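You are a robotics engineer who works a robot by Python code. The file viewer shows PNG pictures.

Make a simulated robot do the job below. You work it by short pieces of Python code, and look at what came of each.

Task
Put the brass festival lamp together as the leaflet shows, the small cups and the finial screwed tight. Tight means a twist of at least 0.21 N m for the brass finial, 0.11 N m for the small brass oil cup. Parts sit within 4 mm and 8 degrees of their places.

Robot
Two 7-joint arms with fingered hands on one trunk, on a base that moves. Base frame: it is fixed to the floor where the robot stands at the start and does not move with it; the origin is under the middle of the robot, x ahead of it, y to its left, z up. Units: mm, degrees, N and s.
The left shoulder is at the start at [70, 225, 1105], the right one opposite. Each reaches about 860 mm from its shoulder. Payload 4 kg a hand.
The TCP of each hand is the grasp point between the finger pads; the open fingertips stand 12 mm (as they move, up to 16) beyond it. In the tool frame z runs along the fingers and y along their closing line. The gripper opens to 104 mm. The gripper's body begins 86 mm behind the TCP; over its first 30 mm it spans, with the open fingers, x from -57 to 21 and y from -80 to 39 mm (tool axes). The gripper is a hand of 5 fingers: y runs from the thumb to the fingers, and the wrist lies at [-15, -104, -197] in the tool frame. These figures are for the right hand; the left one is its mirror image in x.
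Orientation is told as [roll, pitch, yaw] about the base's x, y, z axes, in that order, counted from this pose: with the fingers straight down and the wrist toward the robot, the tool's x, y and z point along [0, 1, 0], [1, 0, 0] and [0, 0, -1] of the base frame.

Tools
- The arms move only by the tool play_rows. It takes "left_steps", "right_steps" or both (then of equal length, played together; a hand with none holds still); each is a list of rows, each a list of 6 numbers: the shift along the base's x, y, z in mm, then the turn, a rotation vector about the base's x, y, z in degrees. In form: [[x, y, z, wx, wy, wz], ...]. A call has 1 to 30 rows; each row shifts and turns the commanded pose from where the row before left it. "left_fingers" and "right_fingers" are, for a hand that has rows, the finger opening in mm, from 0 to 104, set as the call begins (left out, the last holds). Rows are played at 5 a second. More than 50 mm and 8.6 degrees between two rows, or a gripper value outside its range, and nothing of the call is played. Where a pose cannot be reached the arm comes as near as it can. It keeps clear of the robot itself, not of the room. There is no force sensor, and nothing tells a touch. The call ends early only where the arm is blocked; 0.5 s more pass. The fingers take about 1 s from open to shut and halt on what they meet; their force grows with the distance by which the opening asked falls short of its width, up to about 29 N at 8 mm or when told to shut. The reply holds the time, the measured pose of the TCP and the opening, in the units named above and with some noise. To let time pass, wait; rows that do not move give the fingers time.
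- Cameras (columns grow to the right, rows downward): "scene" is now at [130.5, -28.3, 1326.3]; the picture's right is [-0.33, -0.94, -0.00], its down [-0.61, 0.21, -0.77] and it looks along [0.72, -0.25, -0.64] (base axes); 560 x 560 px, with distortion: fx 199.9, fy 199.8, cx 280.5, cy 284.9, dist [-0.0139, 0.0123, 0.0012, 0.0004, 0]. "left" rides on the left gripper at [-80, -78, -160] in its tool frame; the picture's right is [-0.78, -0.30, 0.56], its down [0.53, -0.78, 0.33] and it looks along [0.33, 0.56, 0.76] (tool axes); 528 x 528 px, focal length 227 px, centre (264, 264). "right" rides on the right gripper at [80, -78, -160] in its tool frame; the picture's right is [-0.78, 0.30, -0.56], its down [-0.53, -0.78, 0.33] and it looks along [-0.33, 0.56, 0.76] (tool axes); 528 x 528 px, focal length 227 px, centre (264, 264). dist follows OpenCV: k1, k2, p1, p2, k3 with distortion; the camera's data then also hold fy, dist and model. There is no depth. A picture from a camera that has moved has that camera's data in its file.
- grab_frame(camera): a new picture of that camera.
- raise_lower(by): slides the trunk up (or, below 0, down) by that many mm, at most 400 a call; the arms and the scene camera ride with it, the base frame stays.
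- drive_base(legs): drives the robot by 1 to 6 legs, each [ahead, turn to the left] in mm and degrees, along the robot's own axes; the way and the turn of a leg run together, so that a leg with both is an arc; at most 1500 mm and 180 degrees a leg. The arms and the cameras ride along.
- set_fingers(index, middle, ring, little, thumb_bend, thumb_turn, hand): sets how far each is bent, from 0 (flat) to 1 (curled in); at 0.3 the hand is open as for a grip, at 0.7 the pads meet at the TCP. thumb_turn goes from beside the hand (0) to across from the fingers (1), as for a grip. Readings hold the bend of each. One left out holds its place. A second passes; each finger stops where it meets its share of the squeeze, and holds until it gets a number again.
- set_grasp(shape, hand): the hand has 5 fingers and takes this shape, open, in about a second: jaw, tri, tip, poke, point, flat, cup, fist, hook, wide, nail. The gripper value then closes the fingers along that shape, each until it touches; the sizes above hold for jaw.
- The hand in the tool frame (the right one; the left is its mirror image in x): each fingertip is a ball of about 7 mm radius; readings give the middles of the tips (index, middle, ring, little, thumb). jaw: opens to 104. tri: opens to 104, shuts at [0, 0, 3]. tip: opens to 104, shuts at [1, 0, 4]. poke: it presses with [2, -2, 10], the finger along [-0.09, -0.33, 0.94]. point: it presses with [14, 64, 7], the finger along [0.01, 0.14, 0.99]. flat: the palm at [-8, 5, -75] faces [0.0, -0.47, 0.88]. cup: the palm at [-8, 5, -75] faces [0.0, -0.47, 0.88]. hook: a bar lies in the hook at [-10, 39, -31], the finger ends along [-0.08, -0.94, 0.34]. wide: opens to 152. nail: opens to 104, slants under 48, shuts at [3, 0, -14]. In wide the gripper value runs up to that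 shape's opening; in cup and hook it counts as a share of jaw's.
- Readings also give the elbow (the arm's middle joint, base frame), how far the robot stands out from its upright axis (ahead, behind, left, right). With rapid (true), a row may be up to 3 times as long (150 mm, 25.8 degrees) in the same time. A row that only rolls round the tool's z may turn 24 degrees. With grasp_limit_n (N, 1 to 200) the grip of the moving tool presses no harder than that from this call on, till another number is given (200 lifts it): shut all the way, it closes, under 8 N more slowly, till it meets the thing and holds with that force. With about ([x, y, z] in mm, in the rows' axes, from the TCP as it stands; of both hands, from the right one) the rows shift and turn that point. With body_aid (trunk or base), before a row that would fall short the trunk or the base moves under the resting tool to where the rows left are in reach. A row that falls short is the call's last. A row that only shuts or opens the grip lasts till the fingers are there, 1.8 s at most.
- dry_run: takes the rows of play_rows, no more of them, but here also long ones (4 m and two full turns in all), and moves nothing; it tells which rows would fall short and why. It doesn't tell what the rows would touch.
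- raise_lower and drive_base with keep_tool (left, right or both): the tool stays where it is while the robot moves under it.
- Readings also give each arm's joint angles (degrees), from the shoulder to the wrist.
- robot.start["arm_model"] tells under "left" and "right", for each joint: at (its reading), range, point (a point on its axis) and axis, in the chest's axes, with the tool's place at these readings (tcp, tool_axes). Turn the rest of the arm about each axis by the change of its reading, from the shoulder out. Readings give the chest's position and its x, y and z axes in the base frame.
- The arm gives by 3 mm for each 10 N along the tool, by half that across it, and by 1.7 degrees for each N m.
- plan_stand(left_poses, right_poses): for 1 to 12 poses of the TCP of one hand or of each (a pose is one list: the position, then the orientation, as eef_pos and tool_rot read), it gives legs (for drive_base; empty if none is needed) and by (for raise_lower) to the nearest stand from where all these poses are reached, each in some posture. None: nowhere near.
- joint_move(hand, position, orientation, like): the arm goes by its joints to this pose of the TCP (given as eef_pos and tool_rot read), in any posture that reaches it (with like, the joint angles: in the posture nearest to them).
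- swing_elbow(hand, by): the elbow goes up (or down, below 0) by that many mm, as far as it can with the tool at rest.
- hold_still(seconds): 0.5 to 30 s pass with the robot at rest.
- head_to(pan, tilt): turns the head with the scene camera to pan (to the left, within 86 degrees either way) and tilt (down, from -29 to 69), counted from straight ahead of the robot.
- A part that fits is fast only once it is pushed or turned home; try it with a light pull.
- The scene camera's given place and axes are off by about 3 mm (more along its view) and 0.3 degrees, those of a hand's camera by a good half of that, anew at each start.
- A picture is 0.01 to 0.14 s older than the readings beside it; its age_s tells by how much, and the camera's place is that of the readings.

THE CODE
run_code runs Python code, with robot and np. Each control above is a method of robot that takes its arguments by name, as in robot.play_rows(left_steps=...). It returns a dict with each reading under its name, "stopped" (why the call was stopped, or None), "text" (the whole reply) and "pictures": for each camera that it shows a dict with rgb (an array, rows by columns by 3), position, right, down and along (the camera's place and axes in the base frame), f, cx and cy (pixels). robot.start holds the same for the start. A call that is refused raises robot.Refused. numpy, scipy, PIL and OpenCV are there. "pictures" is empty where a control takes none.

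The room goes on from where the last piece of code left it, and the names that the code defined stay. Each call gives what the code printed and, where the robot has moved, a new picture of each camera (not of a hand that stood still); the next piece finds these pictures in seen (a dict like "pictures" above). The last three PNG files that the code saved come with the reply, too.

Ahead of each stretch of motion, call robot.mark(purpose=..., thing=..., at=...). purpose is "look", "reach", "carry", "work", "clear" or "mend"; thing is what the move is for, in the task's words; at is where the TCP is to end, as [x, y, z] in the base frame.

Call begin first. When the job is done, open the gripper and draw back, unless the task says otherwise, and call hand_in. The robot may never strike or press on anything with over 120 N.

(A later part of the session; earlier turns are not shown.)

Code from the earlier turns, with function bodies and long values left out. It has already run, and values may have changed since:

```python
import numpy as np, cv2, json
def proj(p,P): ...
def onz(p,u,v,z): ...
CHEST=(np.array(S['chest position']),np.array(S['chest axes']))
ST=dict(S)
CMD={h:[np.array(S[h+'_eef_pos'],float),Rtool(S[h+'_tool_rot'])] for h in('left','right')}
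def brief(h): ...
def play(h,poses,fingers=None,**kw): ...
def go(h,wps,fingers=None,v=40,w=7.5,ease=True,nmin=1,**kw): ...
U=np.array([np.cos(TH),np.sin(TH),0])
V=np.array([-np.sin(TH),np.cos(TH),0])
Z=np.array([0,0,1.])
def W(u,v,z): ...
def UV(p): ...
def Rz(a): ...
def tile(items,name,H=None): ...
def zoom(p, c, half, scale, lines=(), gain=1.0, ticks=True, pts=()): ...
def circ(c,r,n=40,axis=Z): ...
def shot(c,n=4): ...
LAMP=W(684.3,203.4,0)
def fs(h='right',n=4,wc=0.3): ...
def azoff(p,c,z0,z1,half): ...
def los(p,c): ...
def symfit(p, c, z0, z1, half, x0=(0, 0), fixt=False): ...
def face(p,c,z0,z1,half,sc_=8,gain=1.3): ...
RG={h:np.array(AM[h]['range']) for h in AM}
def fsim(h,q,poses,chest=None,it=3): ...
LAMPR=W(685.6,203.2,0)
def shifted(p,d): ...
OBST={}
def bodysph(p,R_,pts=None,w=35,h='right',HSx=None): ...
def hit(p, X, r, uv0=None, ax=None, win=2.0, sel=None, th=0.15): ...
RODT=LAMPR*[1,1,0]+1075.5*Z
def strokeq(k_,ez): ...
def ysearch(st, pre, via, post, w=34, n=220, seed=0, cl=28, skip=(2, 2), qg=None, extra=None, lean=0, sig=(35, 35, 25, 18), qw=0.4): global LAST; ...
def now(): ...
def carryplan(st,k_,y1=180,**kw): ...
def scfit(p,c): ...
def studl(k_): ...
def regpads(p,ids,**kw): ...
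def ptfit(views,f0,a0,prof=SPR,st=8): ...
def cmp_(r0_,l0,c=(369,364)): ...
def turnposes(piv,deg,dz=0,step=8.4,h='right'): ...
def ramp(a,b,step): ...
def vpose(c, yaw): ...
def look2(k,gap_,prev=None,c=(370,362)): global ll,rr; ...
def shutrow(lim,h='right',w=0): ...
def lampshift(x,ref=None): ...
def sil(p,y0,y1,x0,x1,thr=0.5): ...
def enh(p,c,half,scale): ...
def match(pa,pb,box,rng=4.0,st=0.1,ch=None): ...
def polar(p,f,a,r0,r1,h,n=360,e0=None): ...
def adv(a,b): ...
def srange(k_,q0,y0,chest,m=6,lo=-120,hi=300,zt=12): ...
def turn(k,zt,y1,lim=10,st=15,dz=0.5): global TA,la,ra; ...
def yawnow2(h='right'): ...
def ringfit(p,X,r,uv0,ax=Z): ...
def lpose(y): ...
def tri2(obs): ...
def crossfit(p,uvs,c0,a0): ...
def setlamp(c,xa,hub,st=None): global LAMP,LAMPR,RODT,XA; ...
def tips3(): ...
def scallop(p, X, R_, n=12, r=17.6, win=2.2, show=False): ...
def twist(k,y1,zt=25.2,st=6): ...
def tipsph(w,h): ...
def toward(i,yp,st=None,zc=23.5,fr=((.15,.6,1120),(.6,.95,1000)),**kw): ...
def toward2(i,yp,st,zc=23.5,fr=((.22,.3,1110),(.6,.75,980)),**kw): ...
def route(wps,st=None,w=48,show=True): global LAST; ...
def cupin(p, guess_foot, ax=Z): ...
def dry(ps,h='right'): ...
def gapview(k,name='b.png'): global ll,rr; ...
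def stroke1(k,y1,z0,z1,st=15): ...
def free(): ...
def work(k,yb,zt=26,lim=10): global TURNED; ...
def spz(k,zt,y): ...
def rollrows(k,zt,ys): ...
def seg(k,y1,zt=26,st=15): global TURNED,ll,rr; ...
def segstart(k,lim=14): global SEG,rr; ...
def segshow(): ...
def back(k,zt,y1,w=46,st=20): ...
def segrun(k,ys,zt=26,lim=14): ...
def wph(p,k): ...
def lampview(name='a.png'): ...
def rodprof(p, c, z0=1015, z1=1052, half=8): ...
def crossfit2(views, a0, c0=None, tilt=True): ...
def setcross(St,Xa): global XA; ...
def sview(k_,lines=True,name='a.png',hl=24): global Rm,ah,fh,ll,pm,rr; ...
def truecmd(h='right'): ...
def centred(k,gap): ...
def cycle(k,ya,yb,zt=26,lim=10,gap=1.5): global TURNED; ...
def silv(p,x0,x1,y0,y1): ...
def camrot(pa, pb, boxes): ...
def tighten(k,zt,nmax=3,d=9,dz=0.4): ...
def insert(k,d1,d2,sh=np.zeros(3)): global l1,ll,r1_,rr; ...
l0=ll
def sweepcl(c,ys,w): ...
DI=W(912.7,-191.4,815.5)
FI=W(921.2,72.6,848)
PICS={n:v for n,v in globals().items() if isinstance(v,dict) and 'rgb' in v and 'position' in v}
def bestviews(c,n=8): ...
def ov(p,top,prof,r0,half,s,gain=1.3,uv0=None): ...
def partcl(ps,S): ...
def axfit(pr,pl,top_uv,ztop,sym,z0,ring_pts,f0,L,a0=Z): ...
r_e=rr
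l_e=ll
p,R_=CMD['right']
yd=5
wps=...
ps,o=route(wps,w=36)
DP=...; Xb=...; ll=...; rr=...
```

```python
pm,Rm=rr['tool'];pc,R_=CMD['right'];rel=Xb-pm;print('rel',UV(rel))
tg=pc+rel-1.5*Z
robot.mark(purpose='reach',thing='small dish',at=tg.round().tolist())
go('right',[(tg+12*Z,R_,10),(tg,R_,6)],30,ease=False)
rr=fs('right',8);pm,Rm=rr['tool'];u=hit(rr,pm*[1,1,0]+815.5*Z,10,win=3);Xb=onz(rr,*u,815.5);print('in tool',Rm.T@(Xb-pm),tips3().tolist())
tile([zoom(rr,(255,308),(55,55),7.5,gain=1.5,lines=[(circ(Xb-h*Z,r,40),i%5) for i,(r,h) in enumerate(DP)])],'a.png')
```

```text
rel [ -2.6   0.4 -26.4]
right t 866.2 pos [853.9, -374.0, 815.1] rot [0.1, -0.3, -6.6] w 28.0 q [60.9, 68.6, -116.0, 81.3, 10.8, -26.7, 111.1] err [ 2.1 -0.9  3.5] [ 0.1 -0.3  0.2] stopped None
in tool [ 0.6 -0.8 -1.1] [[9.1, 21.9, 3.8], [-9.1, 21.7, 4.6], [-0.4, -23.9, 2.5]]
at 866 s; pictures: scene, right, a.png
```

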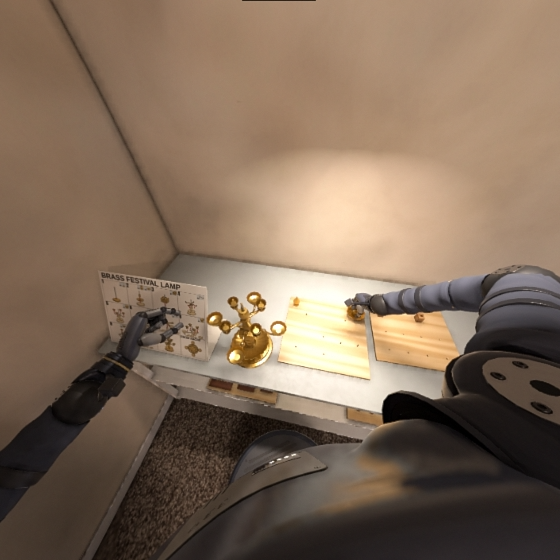

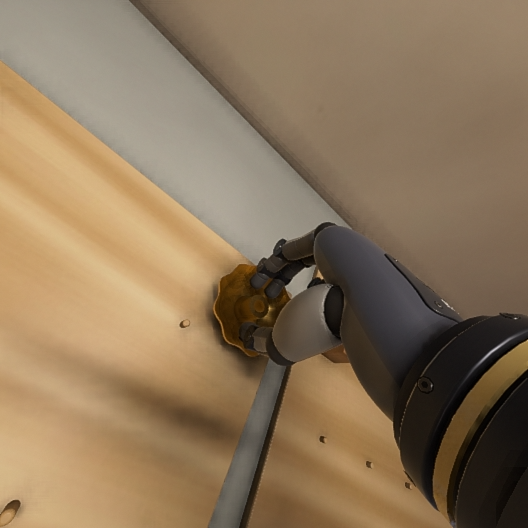

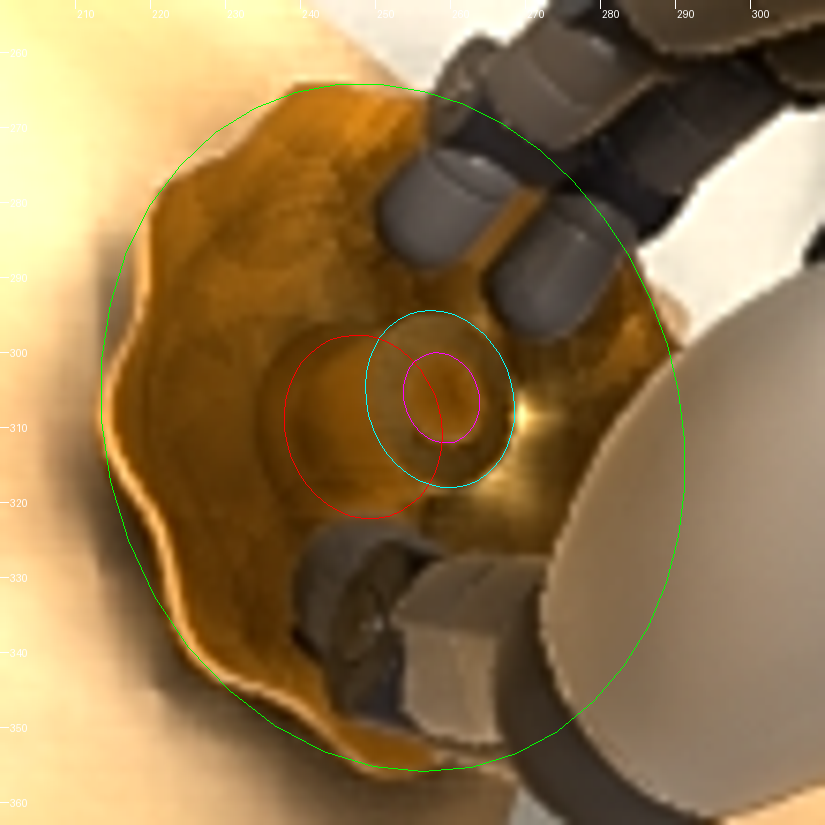

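```python
rd0=rr
p,R_=CMD['right'];p=p-1.2*Z
play('right',[(p,R_)]*4,0,grasp_limit_n=11)
rr=fs('right',8);pm,Rm=rr['tool'];print(UV(pm),tips3().tolist(),ST['right_width'])
u=hit(rr,pm*[1,1,0]+815.5*Z,10,win=3);Xb=onz(rr,*u,815.5);print('in tool',Rm.T@(Xb-pm),match(rd0,rr,(210,275,235,345),4))
tile([zoom(rr,(255,308),(55,55),7.5,gain=1.5,lines=[(circ(Xb-h*Z,r,40),i%5) for i,(r,h) in enumerate(DP)])],'a.png')
hov=RODT+(10+24.2-2.3-3)*Z
first=[(p+z*Z,R_) for z in (3,8,14,26)]
wps=[vpose(W(885,-140,915),yd+12),vpose(W(740,110,1095),78),vpose(hov+8*Z-30*V+8*U,97),vpose(hov,100)+(14,)]
ps,o=route(wps,st=(first[-1][0],R_,now()[2]),w=14);ps=first+ps;print(partcl(ps,[(25*np.cos(a),25*np.sin(a),8,14) for a in np.arange(0,6.2,.785)]));dry(ps)
```

```text
[ 911.2 -191.2  812.5] [[9.3, 14.4, 3.2], [-8.4, 12.7, 3.8], [0.0, -14.4, 2.9]] 12.7
in tool [ 1.7  0.2 -3. ] ([0.56, -2.38], 0.977)
[ 905. -180.  853.] 8 [  68.   73. -119.   89.   17.  -29.  102.] [ 671. -360. 1288.] 0.0
[ 864. -103.  941.] 26 [  84.   80. -122.  108.   31.  -33.   73.] [ 654. -383. 1320.] 0.0
[ 810.  -11. 1008.] 49 [  95.   77. -122.  118.   48.  -36.   47.] [ 669. -368. 1336.] 0.0
[ 756.   82. 1075.] 71 [ 104.   65. -120.  121.   70.  -38.   26.] [ 704. -316. 1366.] 0.0
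[ 697.  182. 1111.] 95 [ 105.   47. -115.  114.   93.  -37.    3.] [ 738. -218. 1393.] 0.0
[ 684.  220. 1104.] 100 [ 103.   40. -113.  109.   96.  -36.   -1.] [ 744. -177. 1390.] 0.1
[ 684.  220. 1104.] 100 [ 103.   40. -113.  109.   96.  -36.   -1.] [ 744. -177. 1390.] 0.1
[[ 16.  54.  93. 130. 169. 167. 136. 114.  94.  77.  74.  57.  33.  26.  23.  21.]
 [238. 270. 300. 305. 302. 300. 300. 302. 304. 303. 298. 279. 262. 250. 240. 235.]] max joint step 10.0
[-25. -22. -17.  -8.   5.  39.  76. 110. 148. 143. 113.  92.  79.  61.  60.  42.  17.  13.  15.  17.]
every row is in reach
at 867 s; pictures: scene, right, a.png
```

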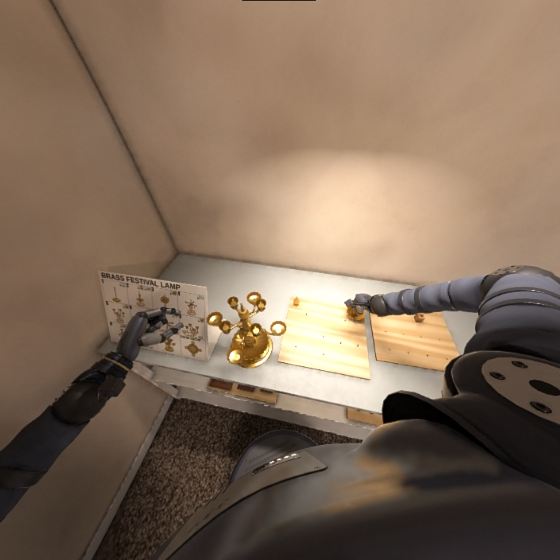

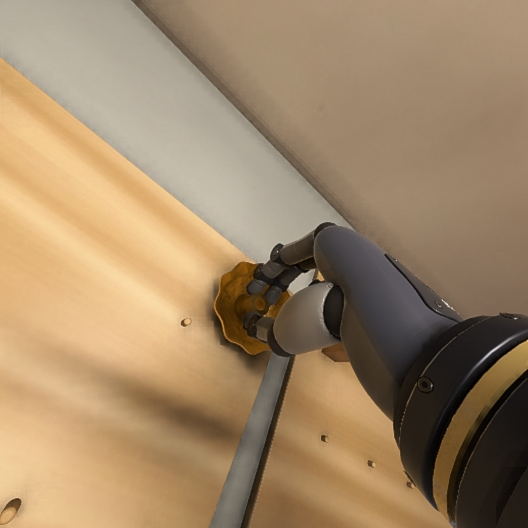

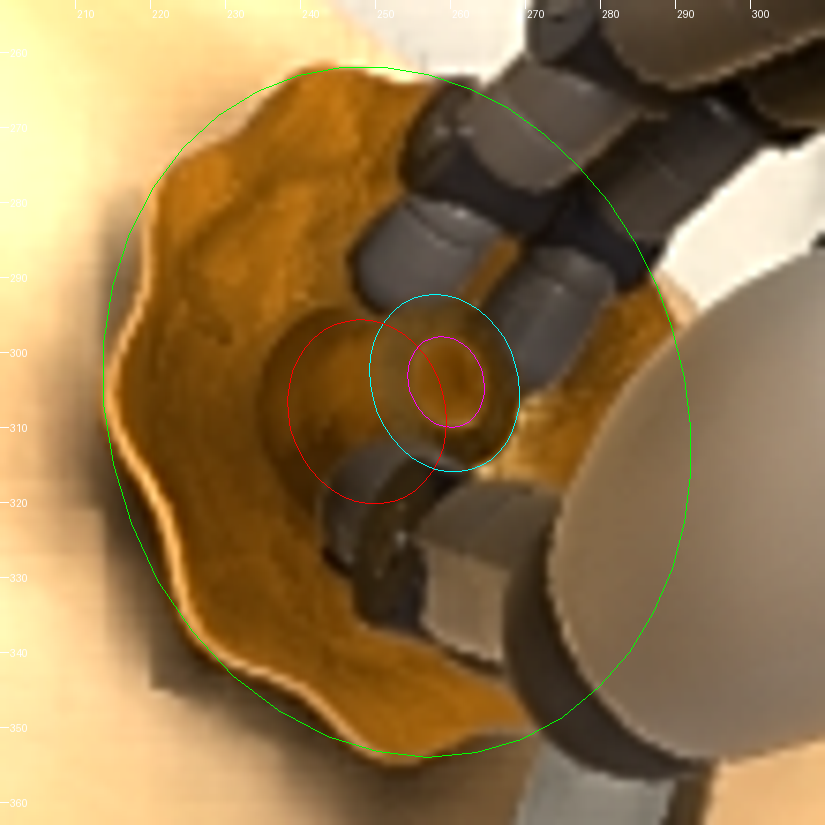

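```python
OBST['board']=[np.r_[FI*[1,1,0]+830*Z,18]]
rd1=rr
robot.mark(purpose='carry',thing='small dish',at=hov.round().tolist())
play('right',ps);brief('right');print(tips3().tolist())
rr=fs('right',8);ll=shifted(shot('left',8),LAMPR-LAMP);pm,Rm=rr['tool']
print(match(rd1,rr,(252,296,270,312),4),symfit(ll,RODT,1080,1100,44),azoff(rr,RODT,1000,1030,9))
tile([zoom(rr,(250,308),(55,55),7,gain=1.5,lines=[(np.array([RODT,RODT-250*Z]),1)]),face(ll,RODT,1050,1125,48,10)],'a.png')
```

```text
right t 872.0 pos [715.6, 75.1, 1108.8] rot [0.2, -0.3, 88.5] w 10.4 q [100.3, 40.8, -109.3, 108.7, 95.1, -38.3, -2.4] err [ 0.8 -0.   4.4] [0.3 0.2 0.3] stopped None
[[9.6, 12.1, 4.0], [-9.2, 12.7, 3.8], [0.0, -14.4, 2.9]]
([4.31, 3.56], 0.444) ([-0.61, -0.86], np.float64(0.0018)) [(-7.4, 0.52), (-5.5, 0.42), (-3.0, 0.18), (-2.3, 0.12), (-0.4, 0.21), (1.2, 0.19), (2.4, 0.24), (4.1, 0.15), (5.1, 0.26), (7.1, 0.67)]
at 872 s; pictures: scene, right, a.png
```

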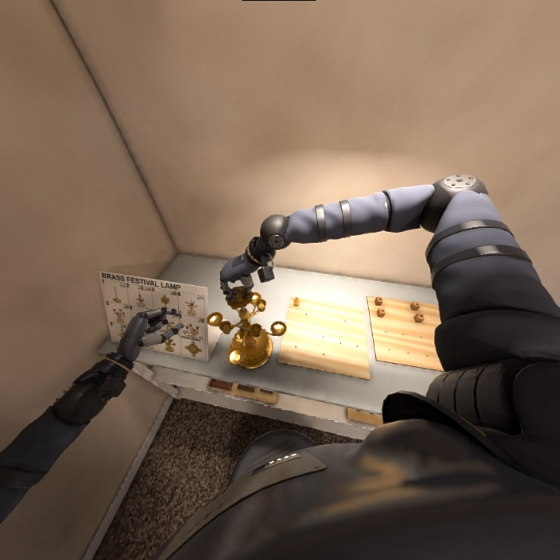

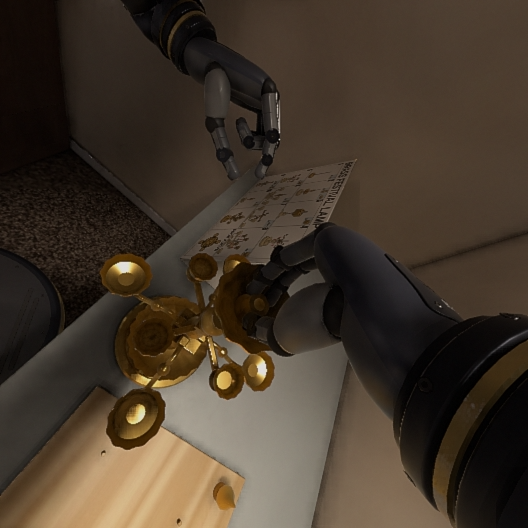

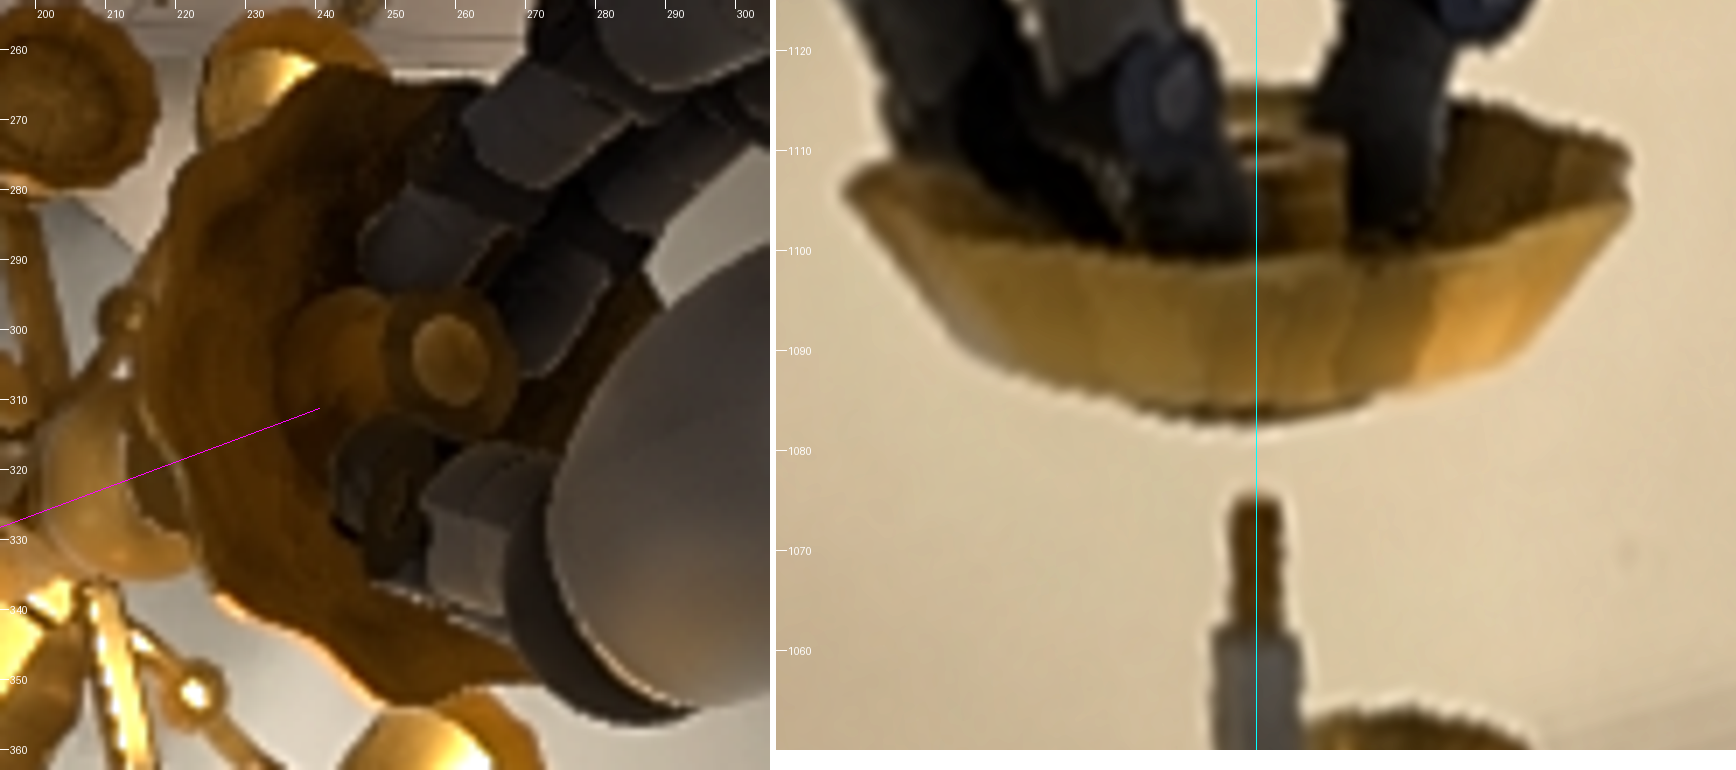

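```python
ub=hit(rr,LAMPR+1018*Z,16.3,win=3,sel=(-0.2,1));ut=hit(rr,pm+Rm@np.array([1,0,-2]),5.1,uv0=(259,304),win=2);ur=hit(rr,pm+Rm@np.array([1,0,2]),38.2,win=3,sel=(-0.1,1))
d,e=los(rr,RODT);print(UV(e))
print('baluster',(onz(rr,*ub,1018)-RODT)@e,UV(onz(rr,*ub,1018)-RODT),'boss',(onz(rr,*ut,1110.5)-RODT)@e,UV(onz(rr,*ut,1110.5)-RODT),'rim',UV(onz(rr,*ur,1107)-RODT))
print(hit(rd0,rd0['tool'][0]*[1,1,0]+815.5*Z,10,win=3),ut,match(rd0,rr,(212,275,232,345),4),match(rd1,rr,(212,275,232,345),4))
tile([face(rr,RODT,960,1135,45,4.6,gain=2.2)],'a.png')
```

```text
[ 0.8 -0.6  0. ]
baluster 0.37615523911953147 [ -1.2  -2.5 -57.5] boss -0.0008528032188773085 [-0.7 -1.1 35. ] rim [-1.8 -0.8 31.5]
[258.9 306. ] [259.4 304.4] ([-0.19, -2.12], 0.671) ([3.69, -4.5], 0.621)
at 872 s; pictures: a.png
```

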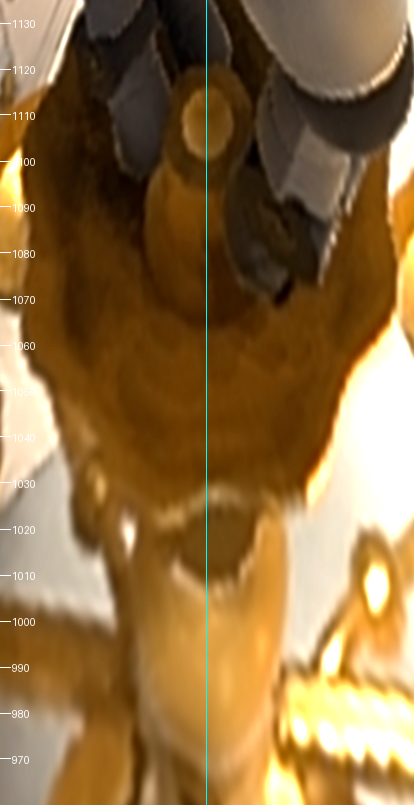

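```python
p,R_=CMD['right'];p=p+0.2*U-0.6*V;rd2=rr
robot.mark(purpose='carry',thing='small dish',at=(p-48*Z).round().tolist())
go('right',[(p-8*Z,R_,6),(p-21*Z,R_,4),(p-28.5*Z,R_,2.2)],ease=False)
rr=fs('right',8);ll=shifted(shot('left',8),LAMPR-LAMP);pm,Rm=rr['tool']
print(tips3().tolist(),match(rd2,rr,(248,292,270,316),4),symfit(ll,RODT,1052,1072,44),'lamp',match(l0,ll,(283,345,326,392)))
tile([zoom(rr,(250,308),(55,55),7,gain=1.8,lines=[(np.array([RODT,RODT-250*Z]),1)]),face(ll,RODT,1025,1100,48,10)],'a.png')
```

```text
right t 873.9 pos [716.9, 74.1, 1079.4] rot [0.2, -0.4, 88.5] w 12.0 q [97.7, 40.7, -110.2, 108.1, 92.4, -36.3, -2.2] err [ 2.1 -0.4  3.5] [0.4 0.2 0.3] stopped None
[[9.6, 12.1, 4.0], [-9.2, 12.7, 3.8], [0.0, -14.4, 2.9]] ([0.44, 0.06], 0.861) ([1.98, -4.28], np.float64(0.0177)) lamp ([-0.06, -0.06], 0.993)
at 874 s; pictures: scene, right, a.png
```

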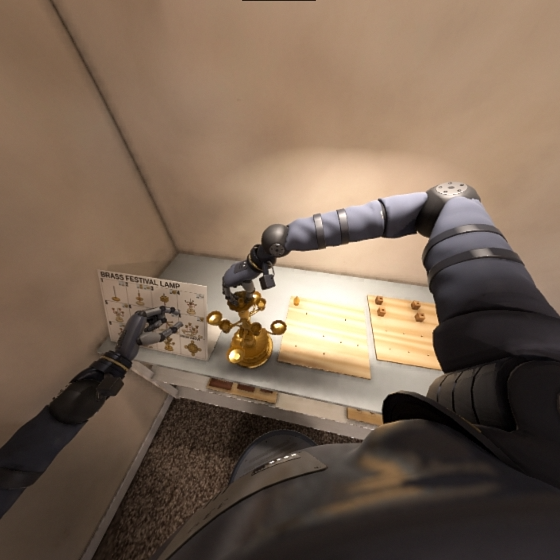

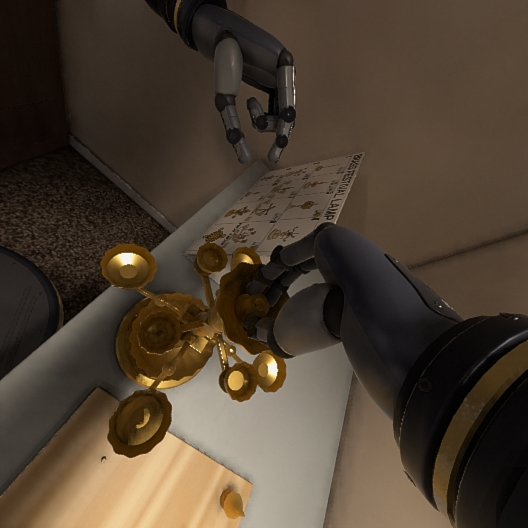

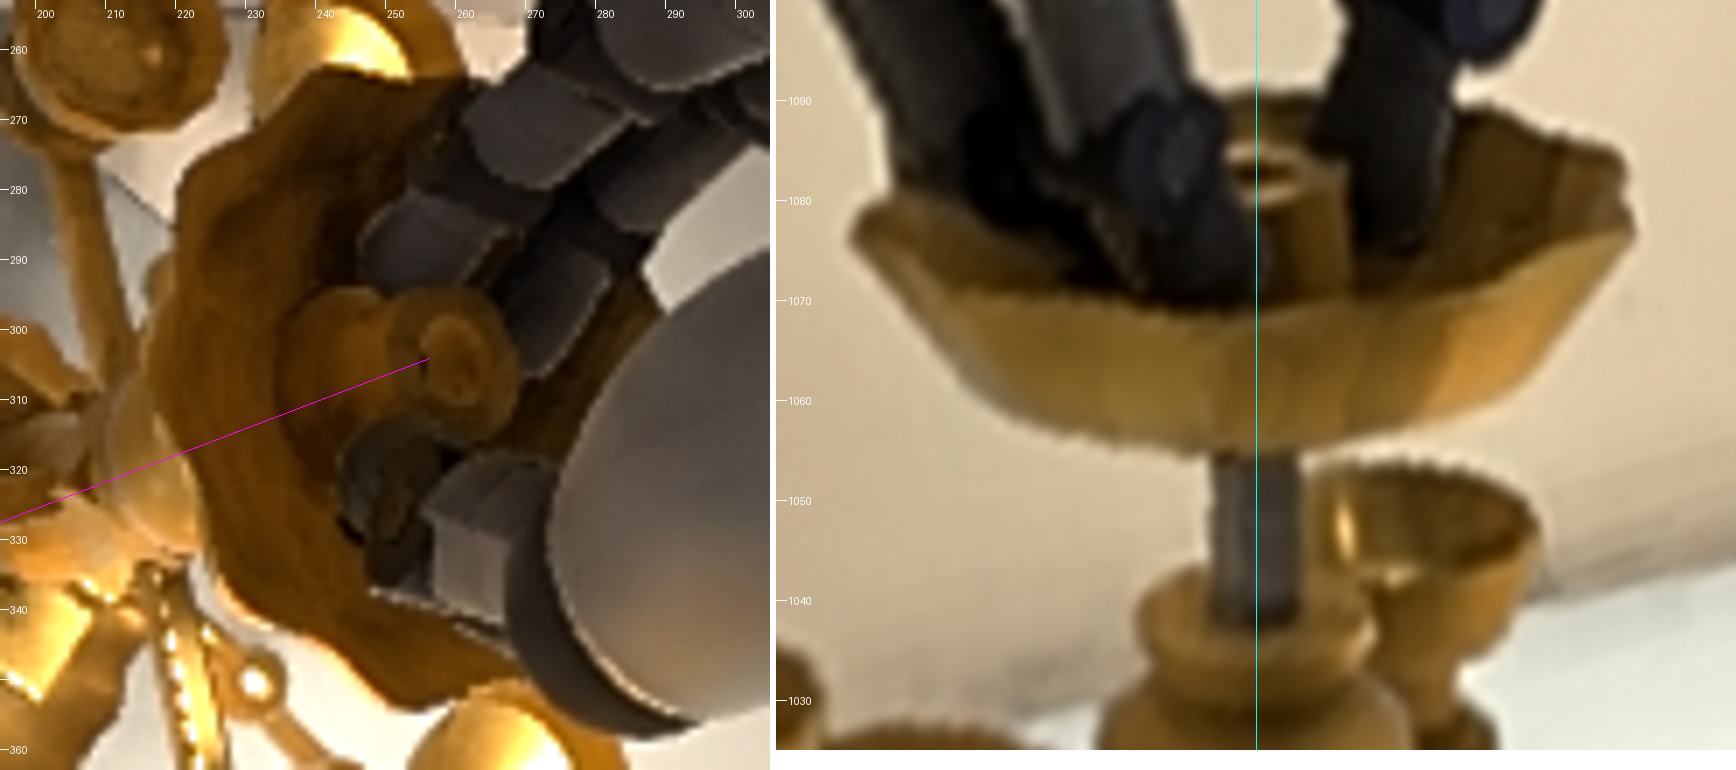

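```python
p,R_=CMD['right'];rd3=rr
go('right',[(p-16*Z,R_,5),(p-21.6*Z,R_,2.5)],ease=False)
rr=fs('right',8);ll=shifted(shot('left',8),LAMPR-LAMP);pm,Rm=rr['tool']
print(tips3().tolist(),match(rd3,rr,(222,270,245,340),4),'lamp',match(l0,ll,(283,345,326,392)))
tile([zoom(rr,(250,308),(55,55),7,gain=1.8,lines=[(np.array([RODT,RODT-250*Z]),1)]),face(ll,RODT,1010,1085,48,10)],'a.png')
```

```text
right t 875.5 pos [715.7, 73.6, 1058.4] rot [0.1, -0.4, 88.5] w 11.3 q [95.4, 40.3, -111.0, 107.4, 89.8, -34.6, -1.6] err [ 0.9 -0.9  4.1] [0.4 0.1 0.3] stopped None
[[8.3, 14.4, 4.6], [-9.2, 12.7, 3.8], [0.0, -14.4, 2.9]] ([-0.31, -0.38], 0.922) lamp ([-0.19, -0.06], 0.99)
at 875 s; pictures: scene, right, a.png
```

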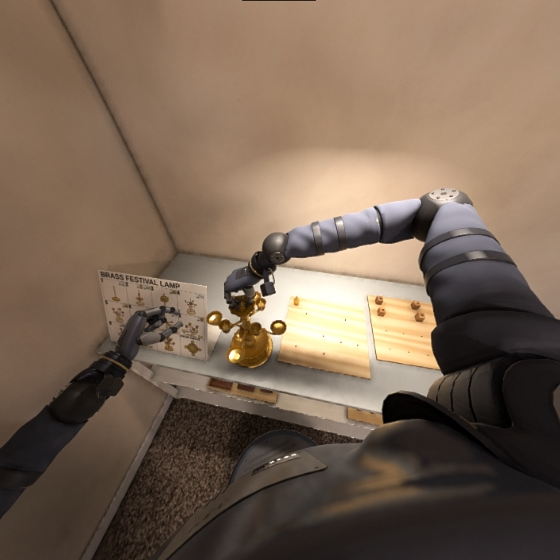

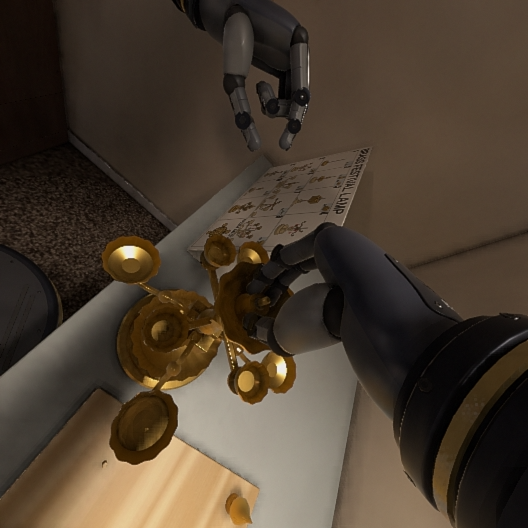

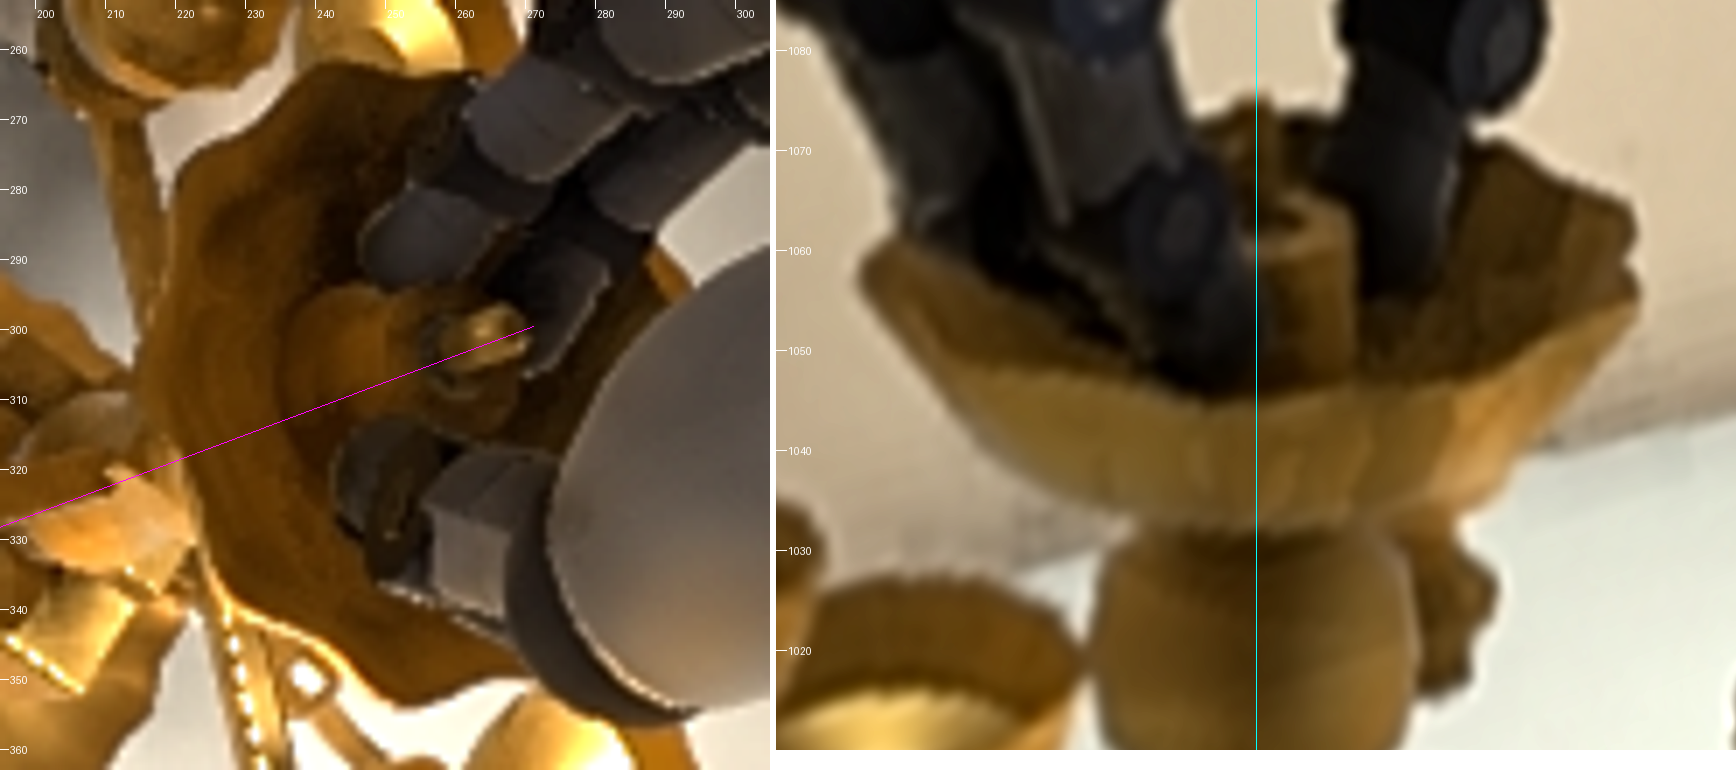

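```python
tile([face(PICS[n],FI,778,856,22,10,gain=1.2) for n in ('r20','r40','lC','r23')],'a.png')
for n in ('r20','r40','lC','r23'):
    p_=PICS[n];print(n,UV(p_['position']).round(),round(np.degrees(np.arctan2(p_['position'][2]-820,np.linalg.norm((p_['position']-FI)[:2])))))
out=[]
for nm,p_ in PICS.items():
    try:uv=proj(p_,FI-28*Z)
    except Exception:continue
    d=(FI-p_['position'])@p_['along'];el=np.degrees(np.arctan2(p_['position'][2]-820,np.linalg.norm((p_['position']-FI)[:2])))
    if d>0 and 20<uv[0]<508 and 20<uv[1]<508 and el<26:out.append((round(el),round(d/p_['f'],2),nm))
print(sorted(out))
```

```text
r20 [563. 158. 983.] 24
r40 [ 802. -280.  998.] 26
lC [ 535.  202. 1029.] 27
r23 [808. -98. 989.] 40
[(14, np.float64(2.39), 'l17'), (22, np.float64(2.55), 'l12'), (22, np.float64(2.55), 'l18'), (22, np.float64(2.55), 'l19'), (22, np.float64(2.55), 'l6'), (22, np.float64(2.55), 'l7'), (22, np.float64(2.56), 'l20'), (24, np.float64(1.41), 'r20'), (25, np.float64(2.13), 'rB1'), (25, np.float64(2.24), 'llP'), (25, np.float64(2.25), 'L63'), (25, np.float64(2.25), 'l21'), (25, np.float64(2.25), 'l22'), (25, np.float64(2.25), 'l25'), (25, np.float64(2.25), 'l26'), (25, np.float64(2.25), 'l27'), (25, np.float64(2.25), 'l28'), (25, np.float64(2.25), 'l29'), (25, np.float64(2.25), 'l30'), (25, np.float64(2.25), 'l34'), (25, np.float64(2.25), 'l35'), (25, np.float64(2.25), 'l36'), (25, np.float64(2.25), 'l37'), (25, np.float64(2.25), 'l38'), (25, np.float64(2.25), 'l42'), (25, np.float64(2.25), 'l43'), (25, np.float64(2.25), 'l44'), (25, np.float64(2.25), 'l45'), (25, np.float64(2.25), 'l46'), (25, np.float64(2.25), 'l63'), (25, np.float64(2.25), 'l64'), (26, np.float64(1.39), 'r40')]
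at 875 s; pictures: a.png
```

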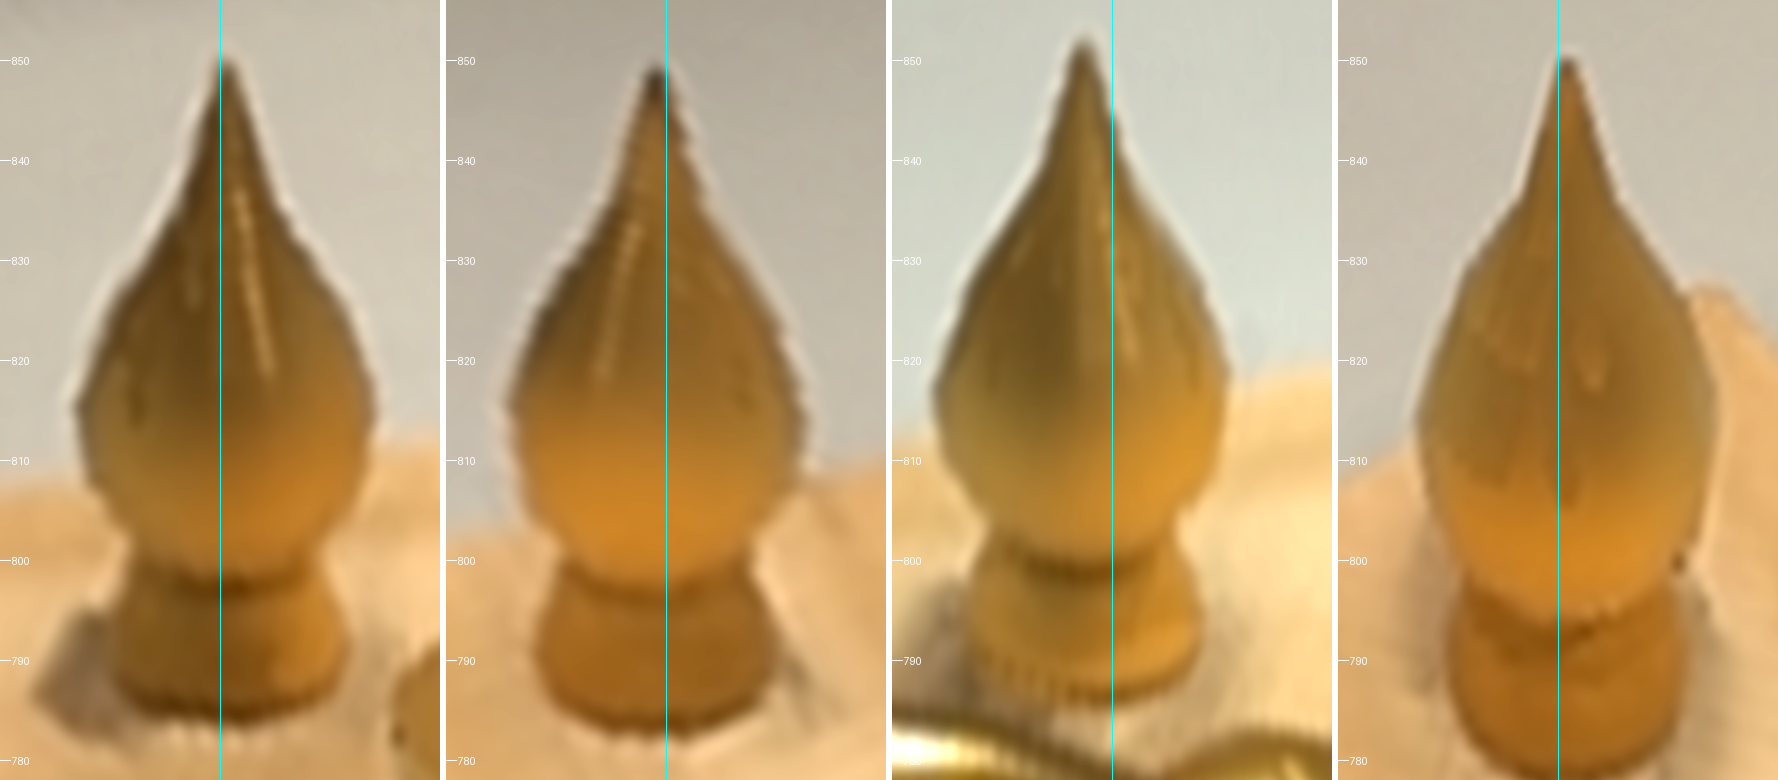

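```python
FP=[(11.8,0),(11.8,3),(9,10),(13,17),(14.8,24.5),(11,37),(5,45),(0.8,59)]
FB=FI*[1,1,0]+790.6*Z
q0=now()[2];rg=RG['right']
for dz in (0,50,100):
    ch=(CHEST[0]+dz*Z,CHEST[1]);c=LAMPR+1088*Z
    o=fsim('right',q0,[vpose(c,100)]*4,ch);q1=o[-1][0];print('dz',dz)
    for sg in (1,-1):
        ys=np.arange(100,290 if sg>0 else -60,5*sg);o=fsim('right',q1,[vpose(c,y) for y in ys],ch)
        for y,t in list(zip(ys,o))[::4]:
            print('  ',y,t[0].round(),t[1][3].round(),round(t[2],1))
            if t[2]>2:break
```

```text
dz 0
   100 [  99.   41. -109.  108.   93.  -38.   -1.] [ 745. -179. 1366.] 0.0
   120 [  93.   39. -102.  100.  112.  -47.  -37.] [ 747. -169. 1343.] 0.0
   140 [ 89.  35. -97.  91. 122. -61. -62.] [ 747. -143. 1326.] 0.0
   160 [ 88.  29. -95.  81. 126. -76. -81.] [ 744. -108. 1319.] 0.0
   180 [ 87.  22. -95.  73. 126. -89. -98.] [ 737.  -70. 1317.] 0.0
   200 [  88.   16.  -95.   67.  124. -100. -115.] [ 726.  -35. 1319.] 0.0
   220 [  89.   10.  -97.   64.  119. -108. -131.] [ 714.   -7. 1323.] 0.0
   240 [  90.    7.  -99.   65.  113. -113. -147.] [ 705.   11. 1329.] 0.0
   260 [  92.    5. -103.   69.  107. -114. -163.] [ 700.   20. 1342.] 2.7
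   100 [  99.   41. -109.  108.   93.  -38.   -1.] [ 745. -179. 1366.] 0.0
   80 [ 101.   40. -112.  115.   68.  -41.   40.] [ 744. -176. 1377.] 0.0
   60 [  99.   37. -110.  119.   54.  -56.   69.] [ 745. -160. 1370.] 0.0
   40 [  98.   32. -108.  120.   50.  -72.   91.] [ 745. -128. 1367.] 0.0
   20 [  97.   25. -106.  117.   53.  -86.  109.] [ 741.  -91. 1363.] 0.0
   0 [  95.   19. -104.  111.   60.  -99.  125.] [ 733.  -56. 1355.] 0.0
   -20 [  92.   14. -101.  103.   67. -108.  140.] [ 724.  -28. 1343.] 0.0
   -40 [  91.   10.  -99.   94.   75. -114.  154.] [ 714.   -7. 1333.] 5.3
dz 50
   100 [  94.   39. -112.  106.   87.  -33.   -0.] [ 747. -171. 1392.] 0.0
   120 [  88.   38. -105.   98.  110.  -43.  -39.] [ 747. -162. 1370.] 0.0
   140 [ 85.  34. -99.  89. 120. -57. -65.] [ 746. -138. 1353.] 0.0
   160 [ 83.  28. -97.  79. 124. -72. -85.] [ 742. -103. 1346.] 0.0
   180 [  83.   21.  -97.   71.  124.  -85. -102.] [ 734.  -65. 1345.] 0.0
   200 [  84.   14.  -98.   65.  122.  -96. -118.] [ 722.  -30. 1346.] 0.0
   220 [  85.    9. -100.   61.  117. -104. -134.] [ 710.   -2. 1350.] 0.0
   240 [  86.    6. -103.   62.  111. -109. -150.] [ 701.   16. 1357.] 0.0
   260 [  88.    4. -106.   67.  104. -110. -164.] [ 696.   25. 1366.] 0.0
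   280 [  90.    4. -107.   74.   96. -110. -171.] [ 696.   26. 1374.] 23.0
   100 [  94.   39. -112.  106.   87.  -33.   -0.] [ 747. -171. 1392.] 0.0
   80 [  93.   39. -112.  113.   59.  -40.   42.] [ 747. -171. 1389.] 0.0
   60 [  89.   37. -107.  117.   45.  -56.   69.] [ 747. -159. 1371.] 0.0
   40 [  86.   32. -105.  118.   41.  -73.   90.] [ 746. -130. 1359.] 0.0
   20 [  84.   26. -102.  115.   43.  -89.  107.] [ 741.  -95. 1348.] 0.0
   0 [  82.   20.  -99.  109.   48. -102.  122.] [ 732.  -62. 1335.] 0.0
   -20 [  79.   15.  -95.  101.   53. -113.  136.] [ 720.  -34. 1319.] 0.0
   -40 [  81.   10.  -96.   92.   64. -114.  153.] [ 710.  -10. 1327.] 13.1
dz 100
   100 [  88.   37. -115.  103.   82.  -28.    0.] [ 747. -160. 1417.] 0.0
   120 [  84.   36. -108.   94.  109.  -38.  -43.] [ 746. -153. 1397.] 0.0
   140 [  80.   32. -101.   85.  119.  -54.  -69.] [ 743. -130. 1379.] 0.0
   160 [ 79.  26. -99.  76. 122. -69. -89.] [ 737.  -96. 1372.] 0.0
   180 [  79.   19.  -99.   67.  122.  -82. -106.] [ 728.  -58. 1371.] 0.0
   200 [  80.   13. -101.   60.  120.  -93. -122.] [ 715.  -22. 1372.] 0.0
   220 [  81.    7. -103.   57.  115. -100. -138.] [ 702.    6. 1376.] 0.0
   240 [  82.    3. -107.   58.  109. -105. -153.] [ 692.   24. 1383.] 0.0
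   260 [  84.    2. -110.   63.  103. -106. -166.] [ 688.   34. 1392.] 0.0
   280 [  86.    2. -112.   70.   94. -105. -171.] [ 689.   34. 1401.] 27.0
   100 [  88.   37. -115.  103.   82.  -28.    0.] [ 747. -160. 1417.] 0.0
   80 [  84.   39. -110.  109.   51.  -38.   43.] [ 745. -168. 1398.] 0.0
   60 [  78.   37. -104.  113.   37.  -56.   68.] [ 742. -160. 1373.] 0.0
   40 [  75.   32. -101.  114.   32.  -73.   87.] [ 738. -135. 1354.] 0.0
   20 [ 72.  26. -98. 111.  33. -89. 103.] [ 730. -103. 1337.] 0.0
   0 [  69.   20.  -94.  106.   36. -103.  118.] [ 718.  -71. 1321.] 0.0
   -20 [  66.   15.  -89.   98.   40. -114.  131.] [ 702.  -44. 1304.] 0.2
   -40 [  69.   10.  -90.   89.   51. -114.  149.] [ 696.  -17. 1316.] 21.7
at 875 s; pictures: none, as the robot has not moved
```

```python
OBST['dish2']=[np.r_[LAMPR+1050*Z+Rz(a)@np.array([28,0,0]),11] for a in range(0,360,30)]
OBF=OBST.pop('board')
p,R_=CMD['right'];ZO=3.6
for yf in (75,55,35,15):
    gf_=FB+(23+3.5-ZO)*Z
    wps=[(p+8*Z,R_,8),(p+36*Z,R_,20),vpose(W(745,165,1098),92),vpose(W(880,85,980),yf+8),vpose(gf_+75*Z-6*U,yf),vpose(gf_+24*Z,yf)+(22,)]
    ps,o=route(wps,w=44,show=(yf==55));print(yf,len(ps),o[-1][0].round(),o[-1][2].round(1),max(t[0][5] for t in o).round());dry(ps+[vpose(gf_-2*Z,yf)])
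```

```text
75 15 [ 61.  43. -97.  55. 125. -28. -57.] 0.0 -27.0
every row is in reach
[ 684.  219. 1058.] 100 [  96.   40. -111.  107.   89.  -35.   -1.] [ 746. -175. 1352.] 0.0
[ 716.  191. 1094.] 96 [ 100.   47. -110.  109.   95.  -39.   -4.] [ 740. -213. 1366.] 0.0
[ 803.  130. 1047.] 79 [  96.   55. -114.  103.   88.  -34.    1.] [ 729. -260. 1346.] 0.0
[884.  84. 969.] 62 [  88.   55. -117.   90.   80.  -25.   13.] [ 729. -260. 1316.] 0.0
[917.  73. 870.] 55 [  76.   47. -118.   72.   79.  -14.   17.] [ 733. -219. 1265.] 0.0
[921.  73. 838.] 55 [  71.   43. -118.   65.   88.  -11.    7.] [ 731. -203. 1243.] 0.0
[[-14.  -1.  18.  17.  36.  47.  50.  76.  91. 110. 117. 102.  97.  90.  86.]
 [194. 206. 223. 242. 261. 257. 255. 252. 248. 241. 225. 212. 201. 191. 187.]] max joint step 7.0
55 15 [  71.   43. -118.   65.   88.  -11.    7.] 0.0 -11.0
every row is in reach
35 16 [  69.   44. -112.   72.   38.  -25.   70.] 0.0 -25.0
every row is in reach
15 19 [  69.   41. -113.   74.   32.  -40.   93.] 0.2 -35.0
every row is in reach
at 875 s; pictures: scene
```

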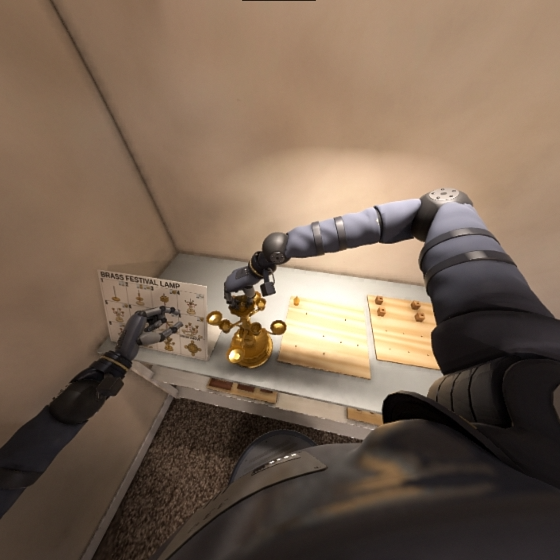

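```python
for uv in [(133,0),(240,110),(345,222)]:print(UV(onz(rd0,*uv,780.5)).round())
H=tipsph(44,'right')
for yf in (75,90,100):
    S=bodysph(*vpose(gf_,yf),None,HSx=H);print(yf,(UV(S[:,:3])[:,0]+S[:,3]).max().round())
yf=88
wps=[(p+8*Z,R_,8),(p+38*Z,R_,20),vpose(W(745,165,1100),98),vpose(W(880,85,980),yf+3),vpose(gf_+78*Z-6*U,yf),vpose(gf_+22*Z,yf)+(22,)]
ps,o=route(wps,w=44);dry(ps+[vpose(gf_-2*Z,yf)])
```

```text
[1169.  123.  780.]
[1169.  -49.  780.]
[1160. -289.  780.]
75 985.0
90 979.0
100 996.0
[ 684.  219. 1058.] 100 [  96.   40. -111.  107.   89.  -35.   -1.] [ 746. -175. 1352.] 0.0
[ 716.  191. 1096.] 99 [  99.   46. -109.  108.   98.  -40.  -10.] [ 740. -212. 1364.] 0.0
[ 804.  130. 1048.] 95 [  91.   54. -107.   96.  108.  -40.  -31.] [ 731. -255. 1332.] 0.0
[885.  83. 966.] 91 [  78.   53. -103.   76.  120.  -39.  -53.] [ 729. -249. 1285.] 0.0
[918.  73. 868.] 88 [ 64.  43. -96.  53. 130. -39. -71.] [ 723. -206. 1221.] 0.0
[921.  73. 836.] 88 [ 60.  38. -93.  44. 133. -41. -78.] [ 716. -184. 1196.] 0.0
[[-14.  -0.  20.  17.  37.  47.  45.  67.  85. 100. 108. 123. 126. 130. 134.]
 [194. 206. 224. 243. 263. 260. 261. 259. 261. 260. 251. 245. 239. 230. 225.]] max joint step 9.0
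every row is in reach
at 875 s; pictures: scene
```

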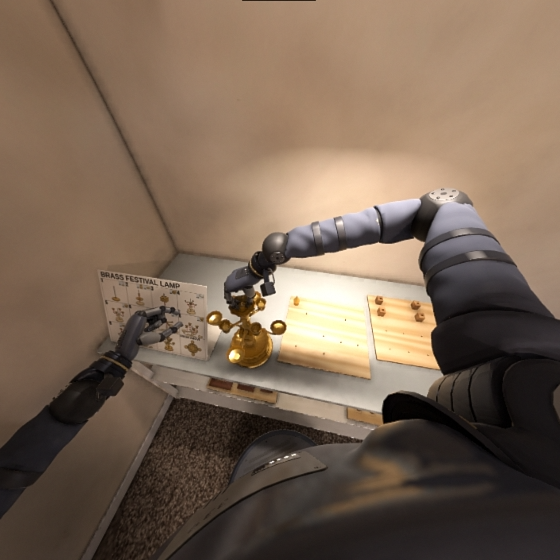

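```python
robot.mark(purpose='clear',thing='small dish',at=(p+38*Z).round().tolist())
play('right',[(p,R_)],26);print(ST['right_width'])
robot.mark(purpose='reach',thing='brass finial',at=ps[-1][0].round().tolist())
play('right',ps,37);brief('right')
rr=fs('right',8);ll=shifted(shot('left',10),LAMPR-LAMP);lD=ll;print('lamp',match(l0,ll,(283,345,326,392)))
tile([zoom(rr,FB+25*Z,(50,50),8,gain=1.4,lines=[(circ(FB+h*Z,r,40),i%5) for i,(r,h) in enumerate(FP)]),face(ll,RODT,1005,1085,48,10)],'a.png')
```

```text
25.0
right t 880.4 pos [918.8, -118.3, 838.9] rot [-0.2, -0.3, 76.6] w 34.8 q [59.6, 38.8, -90.8, 44.7, 130.8, -41.2, -78.0] err [ 2.2 -1.   3.4] [ 0.2 -0.3  0.4] stopped None
lamp ([-0.06, -0.06], 0.977)
at 880 s; pictures: scene, right, a.png
```

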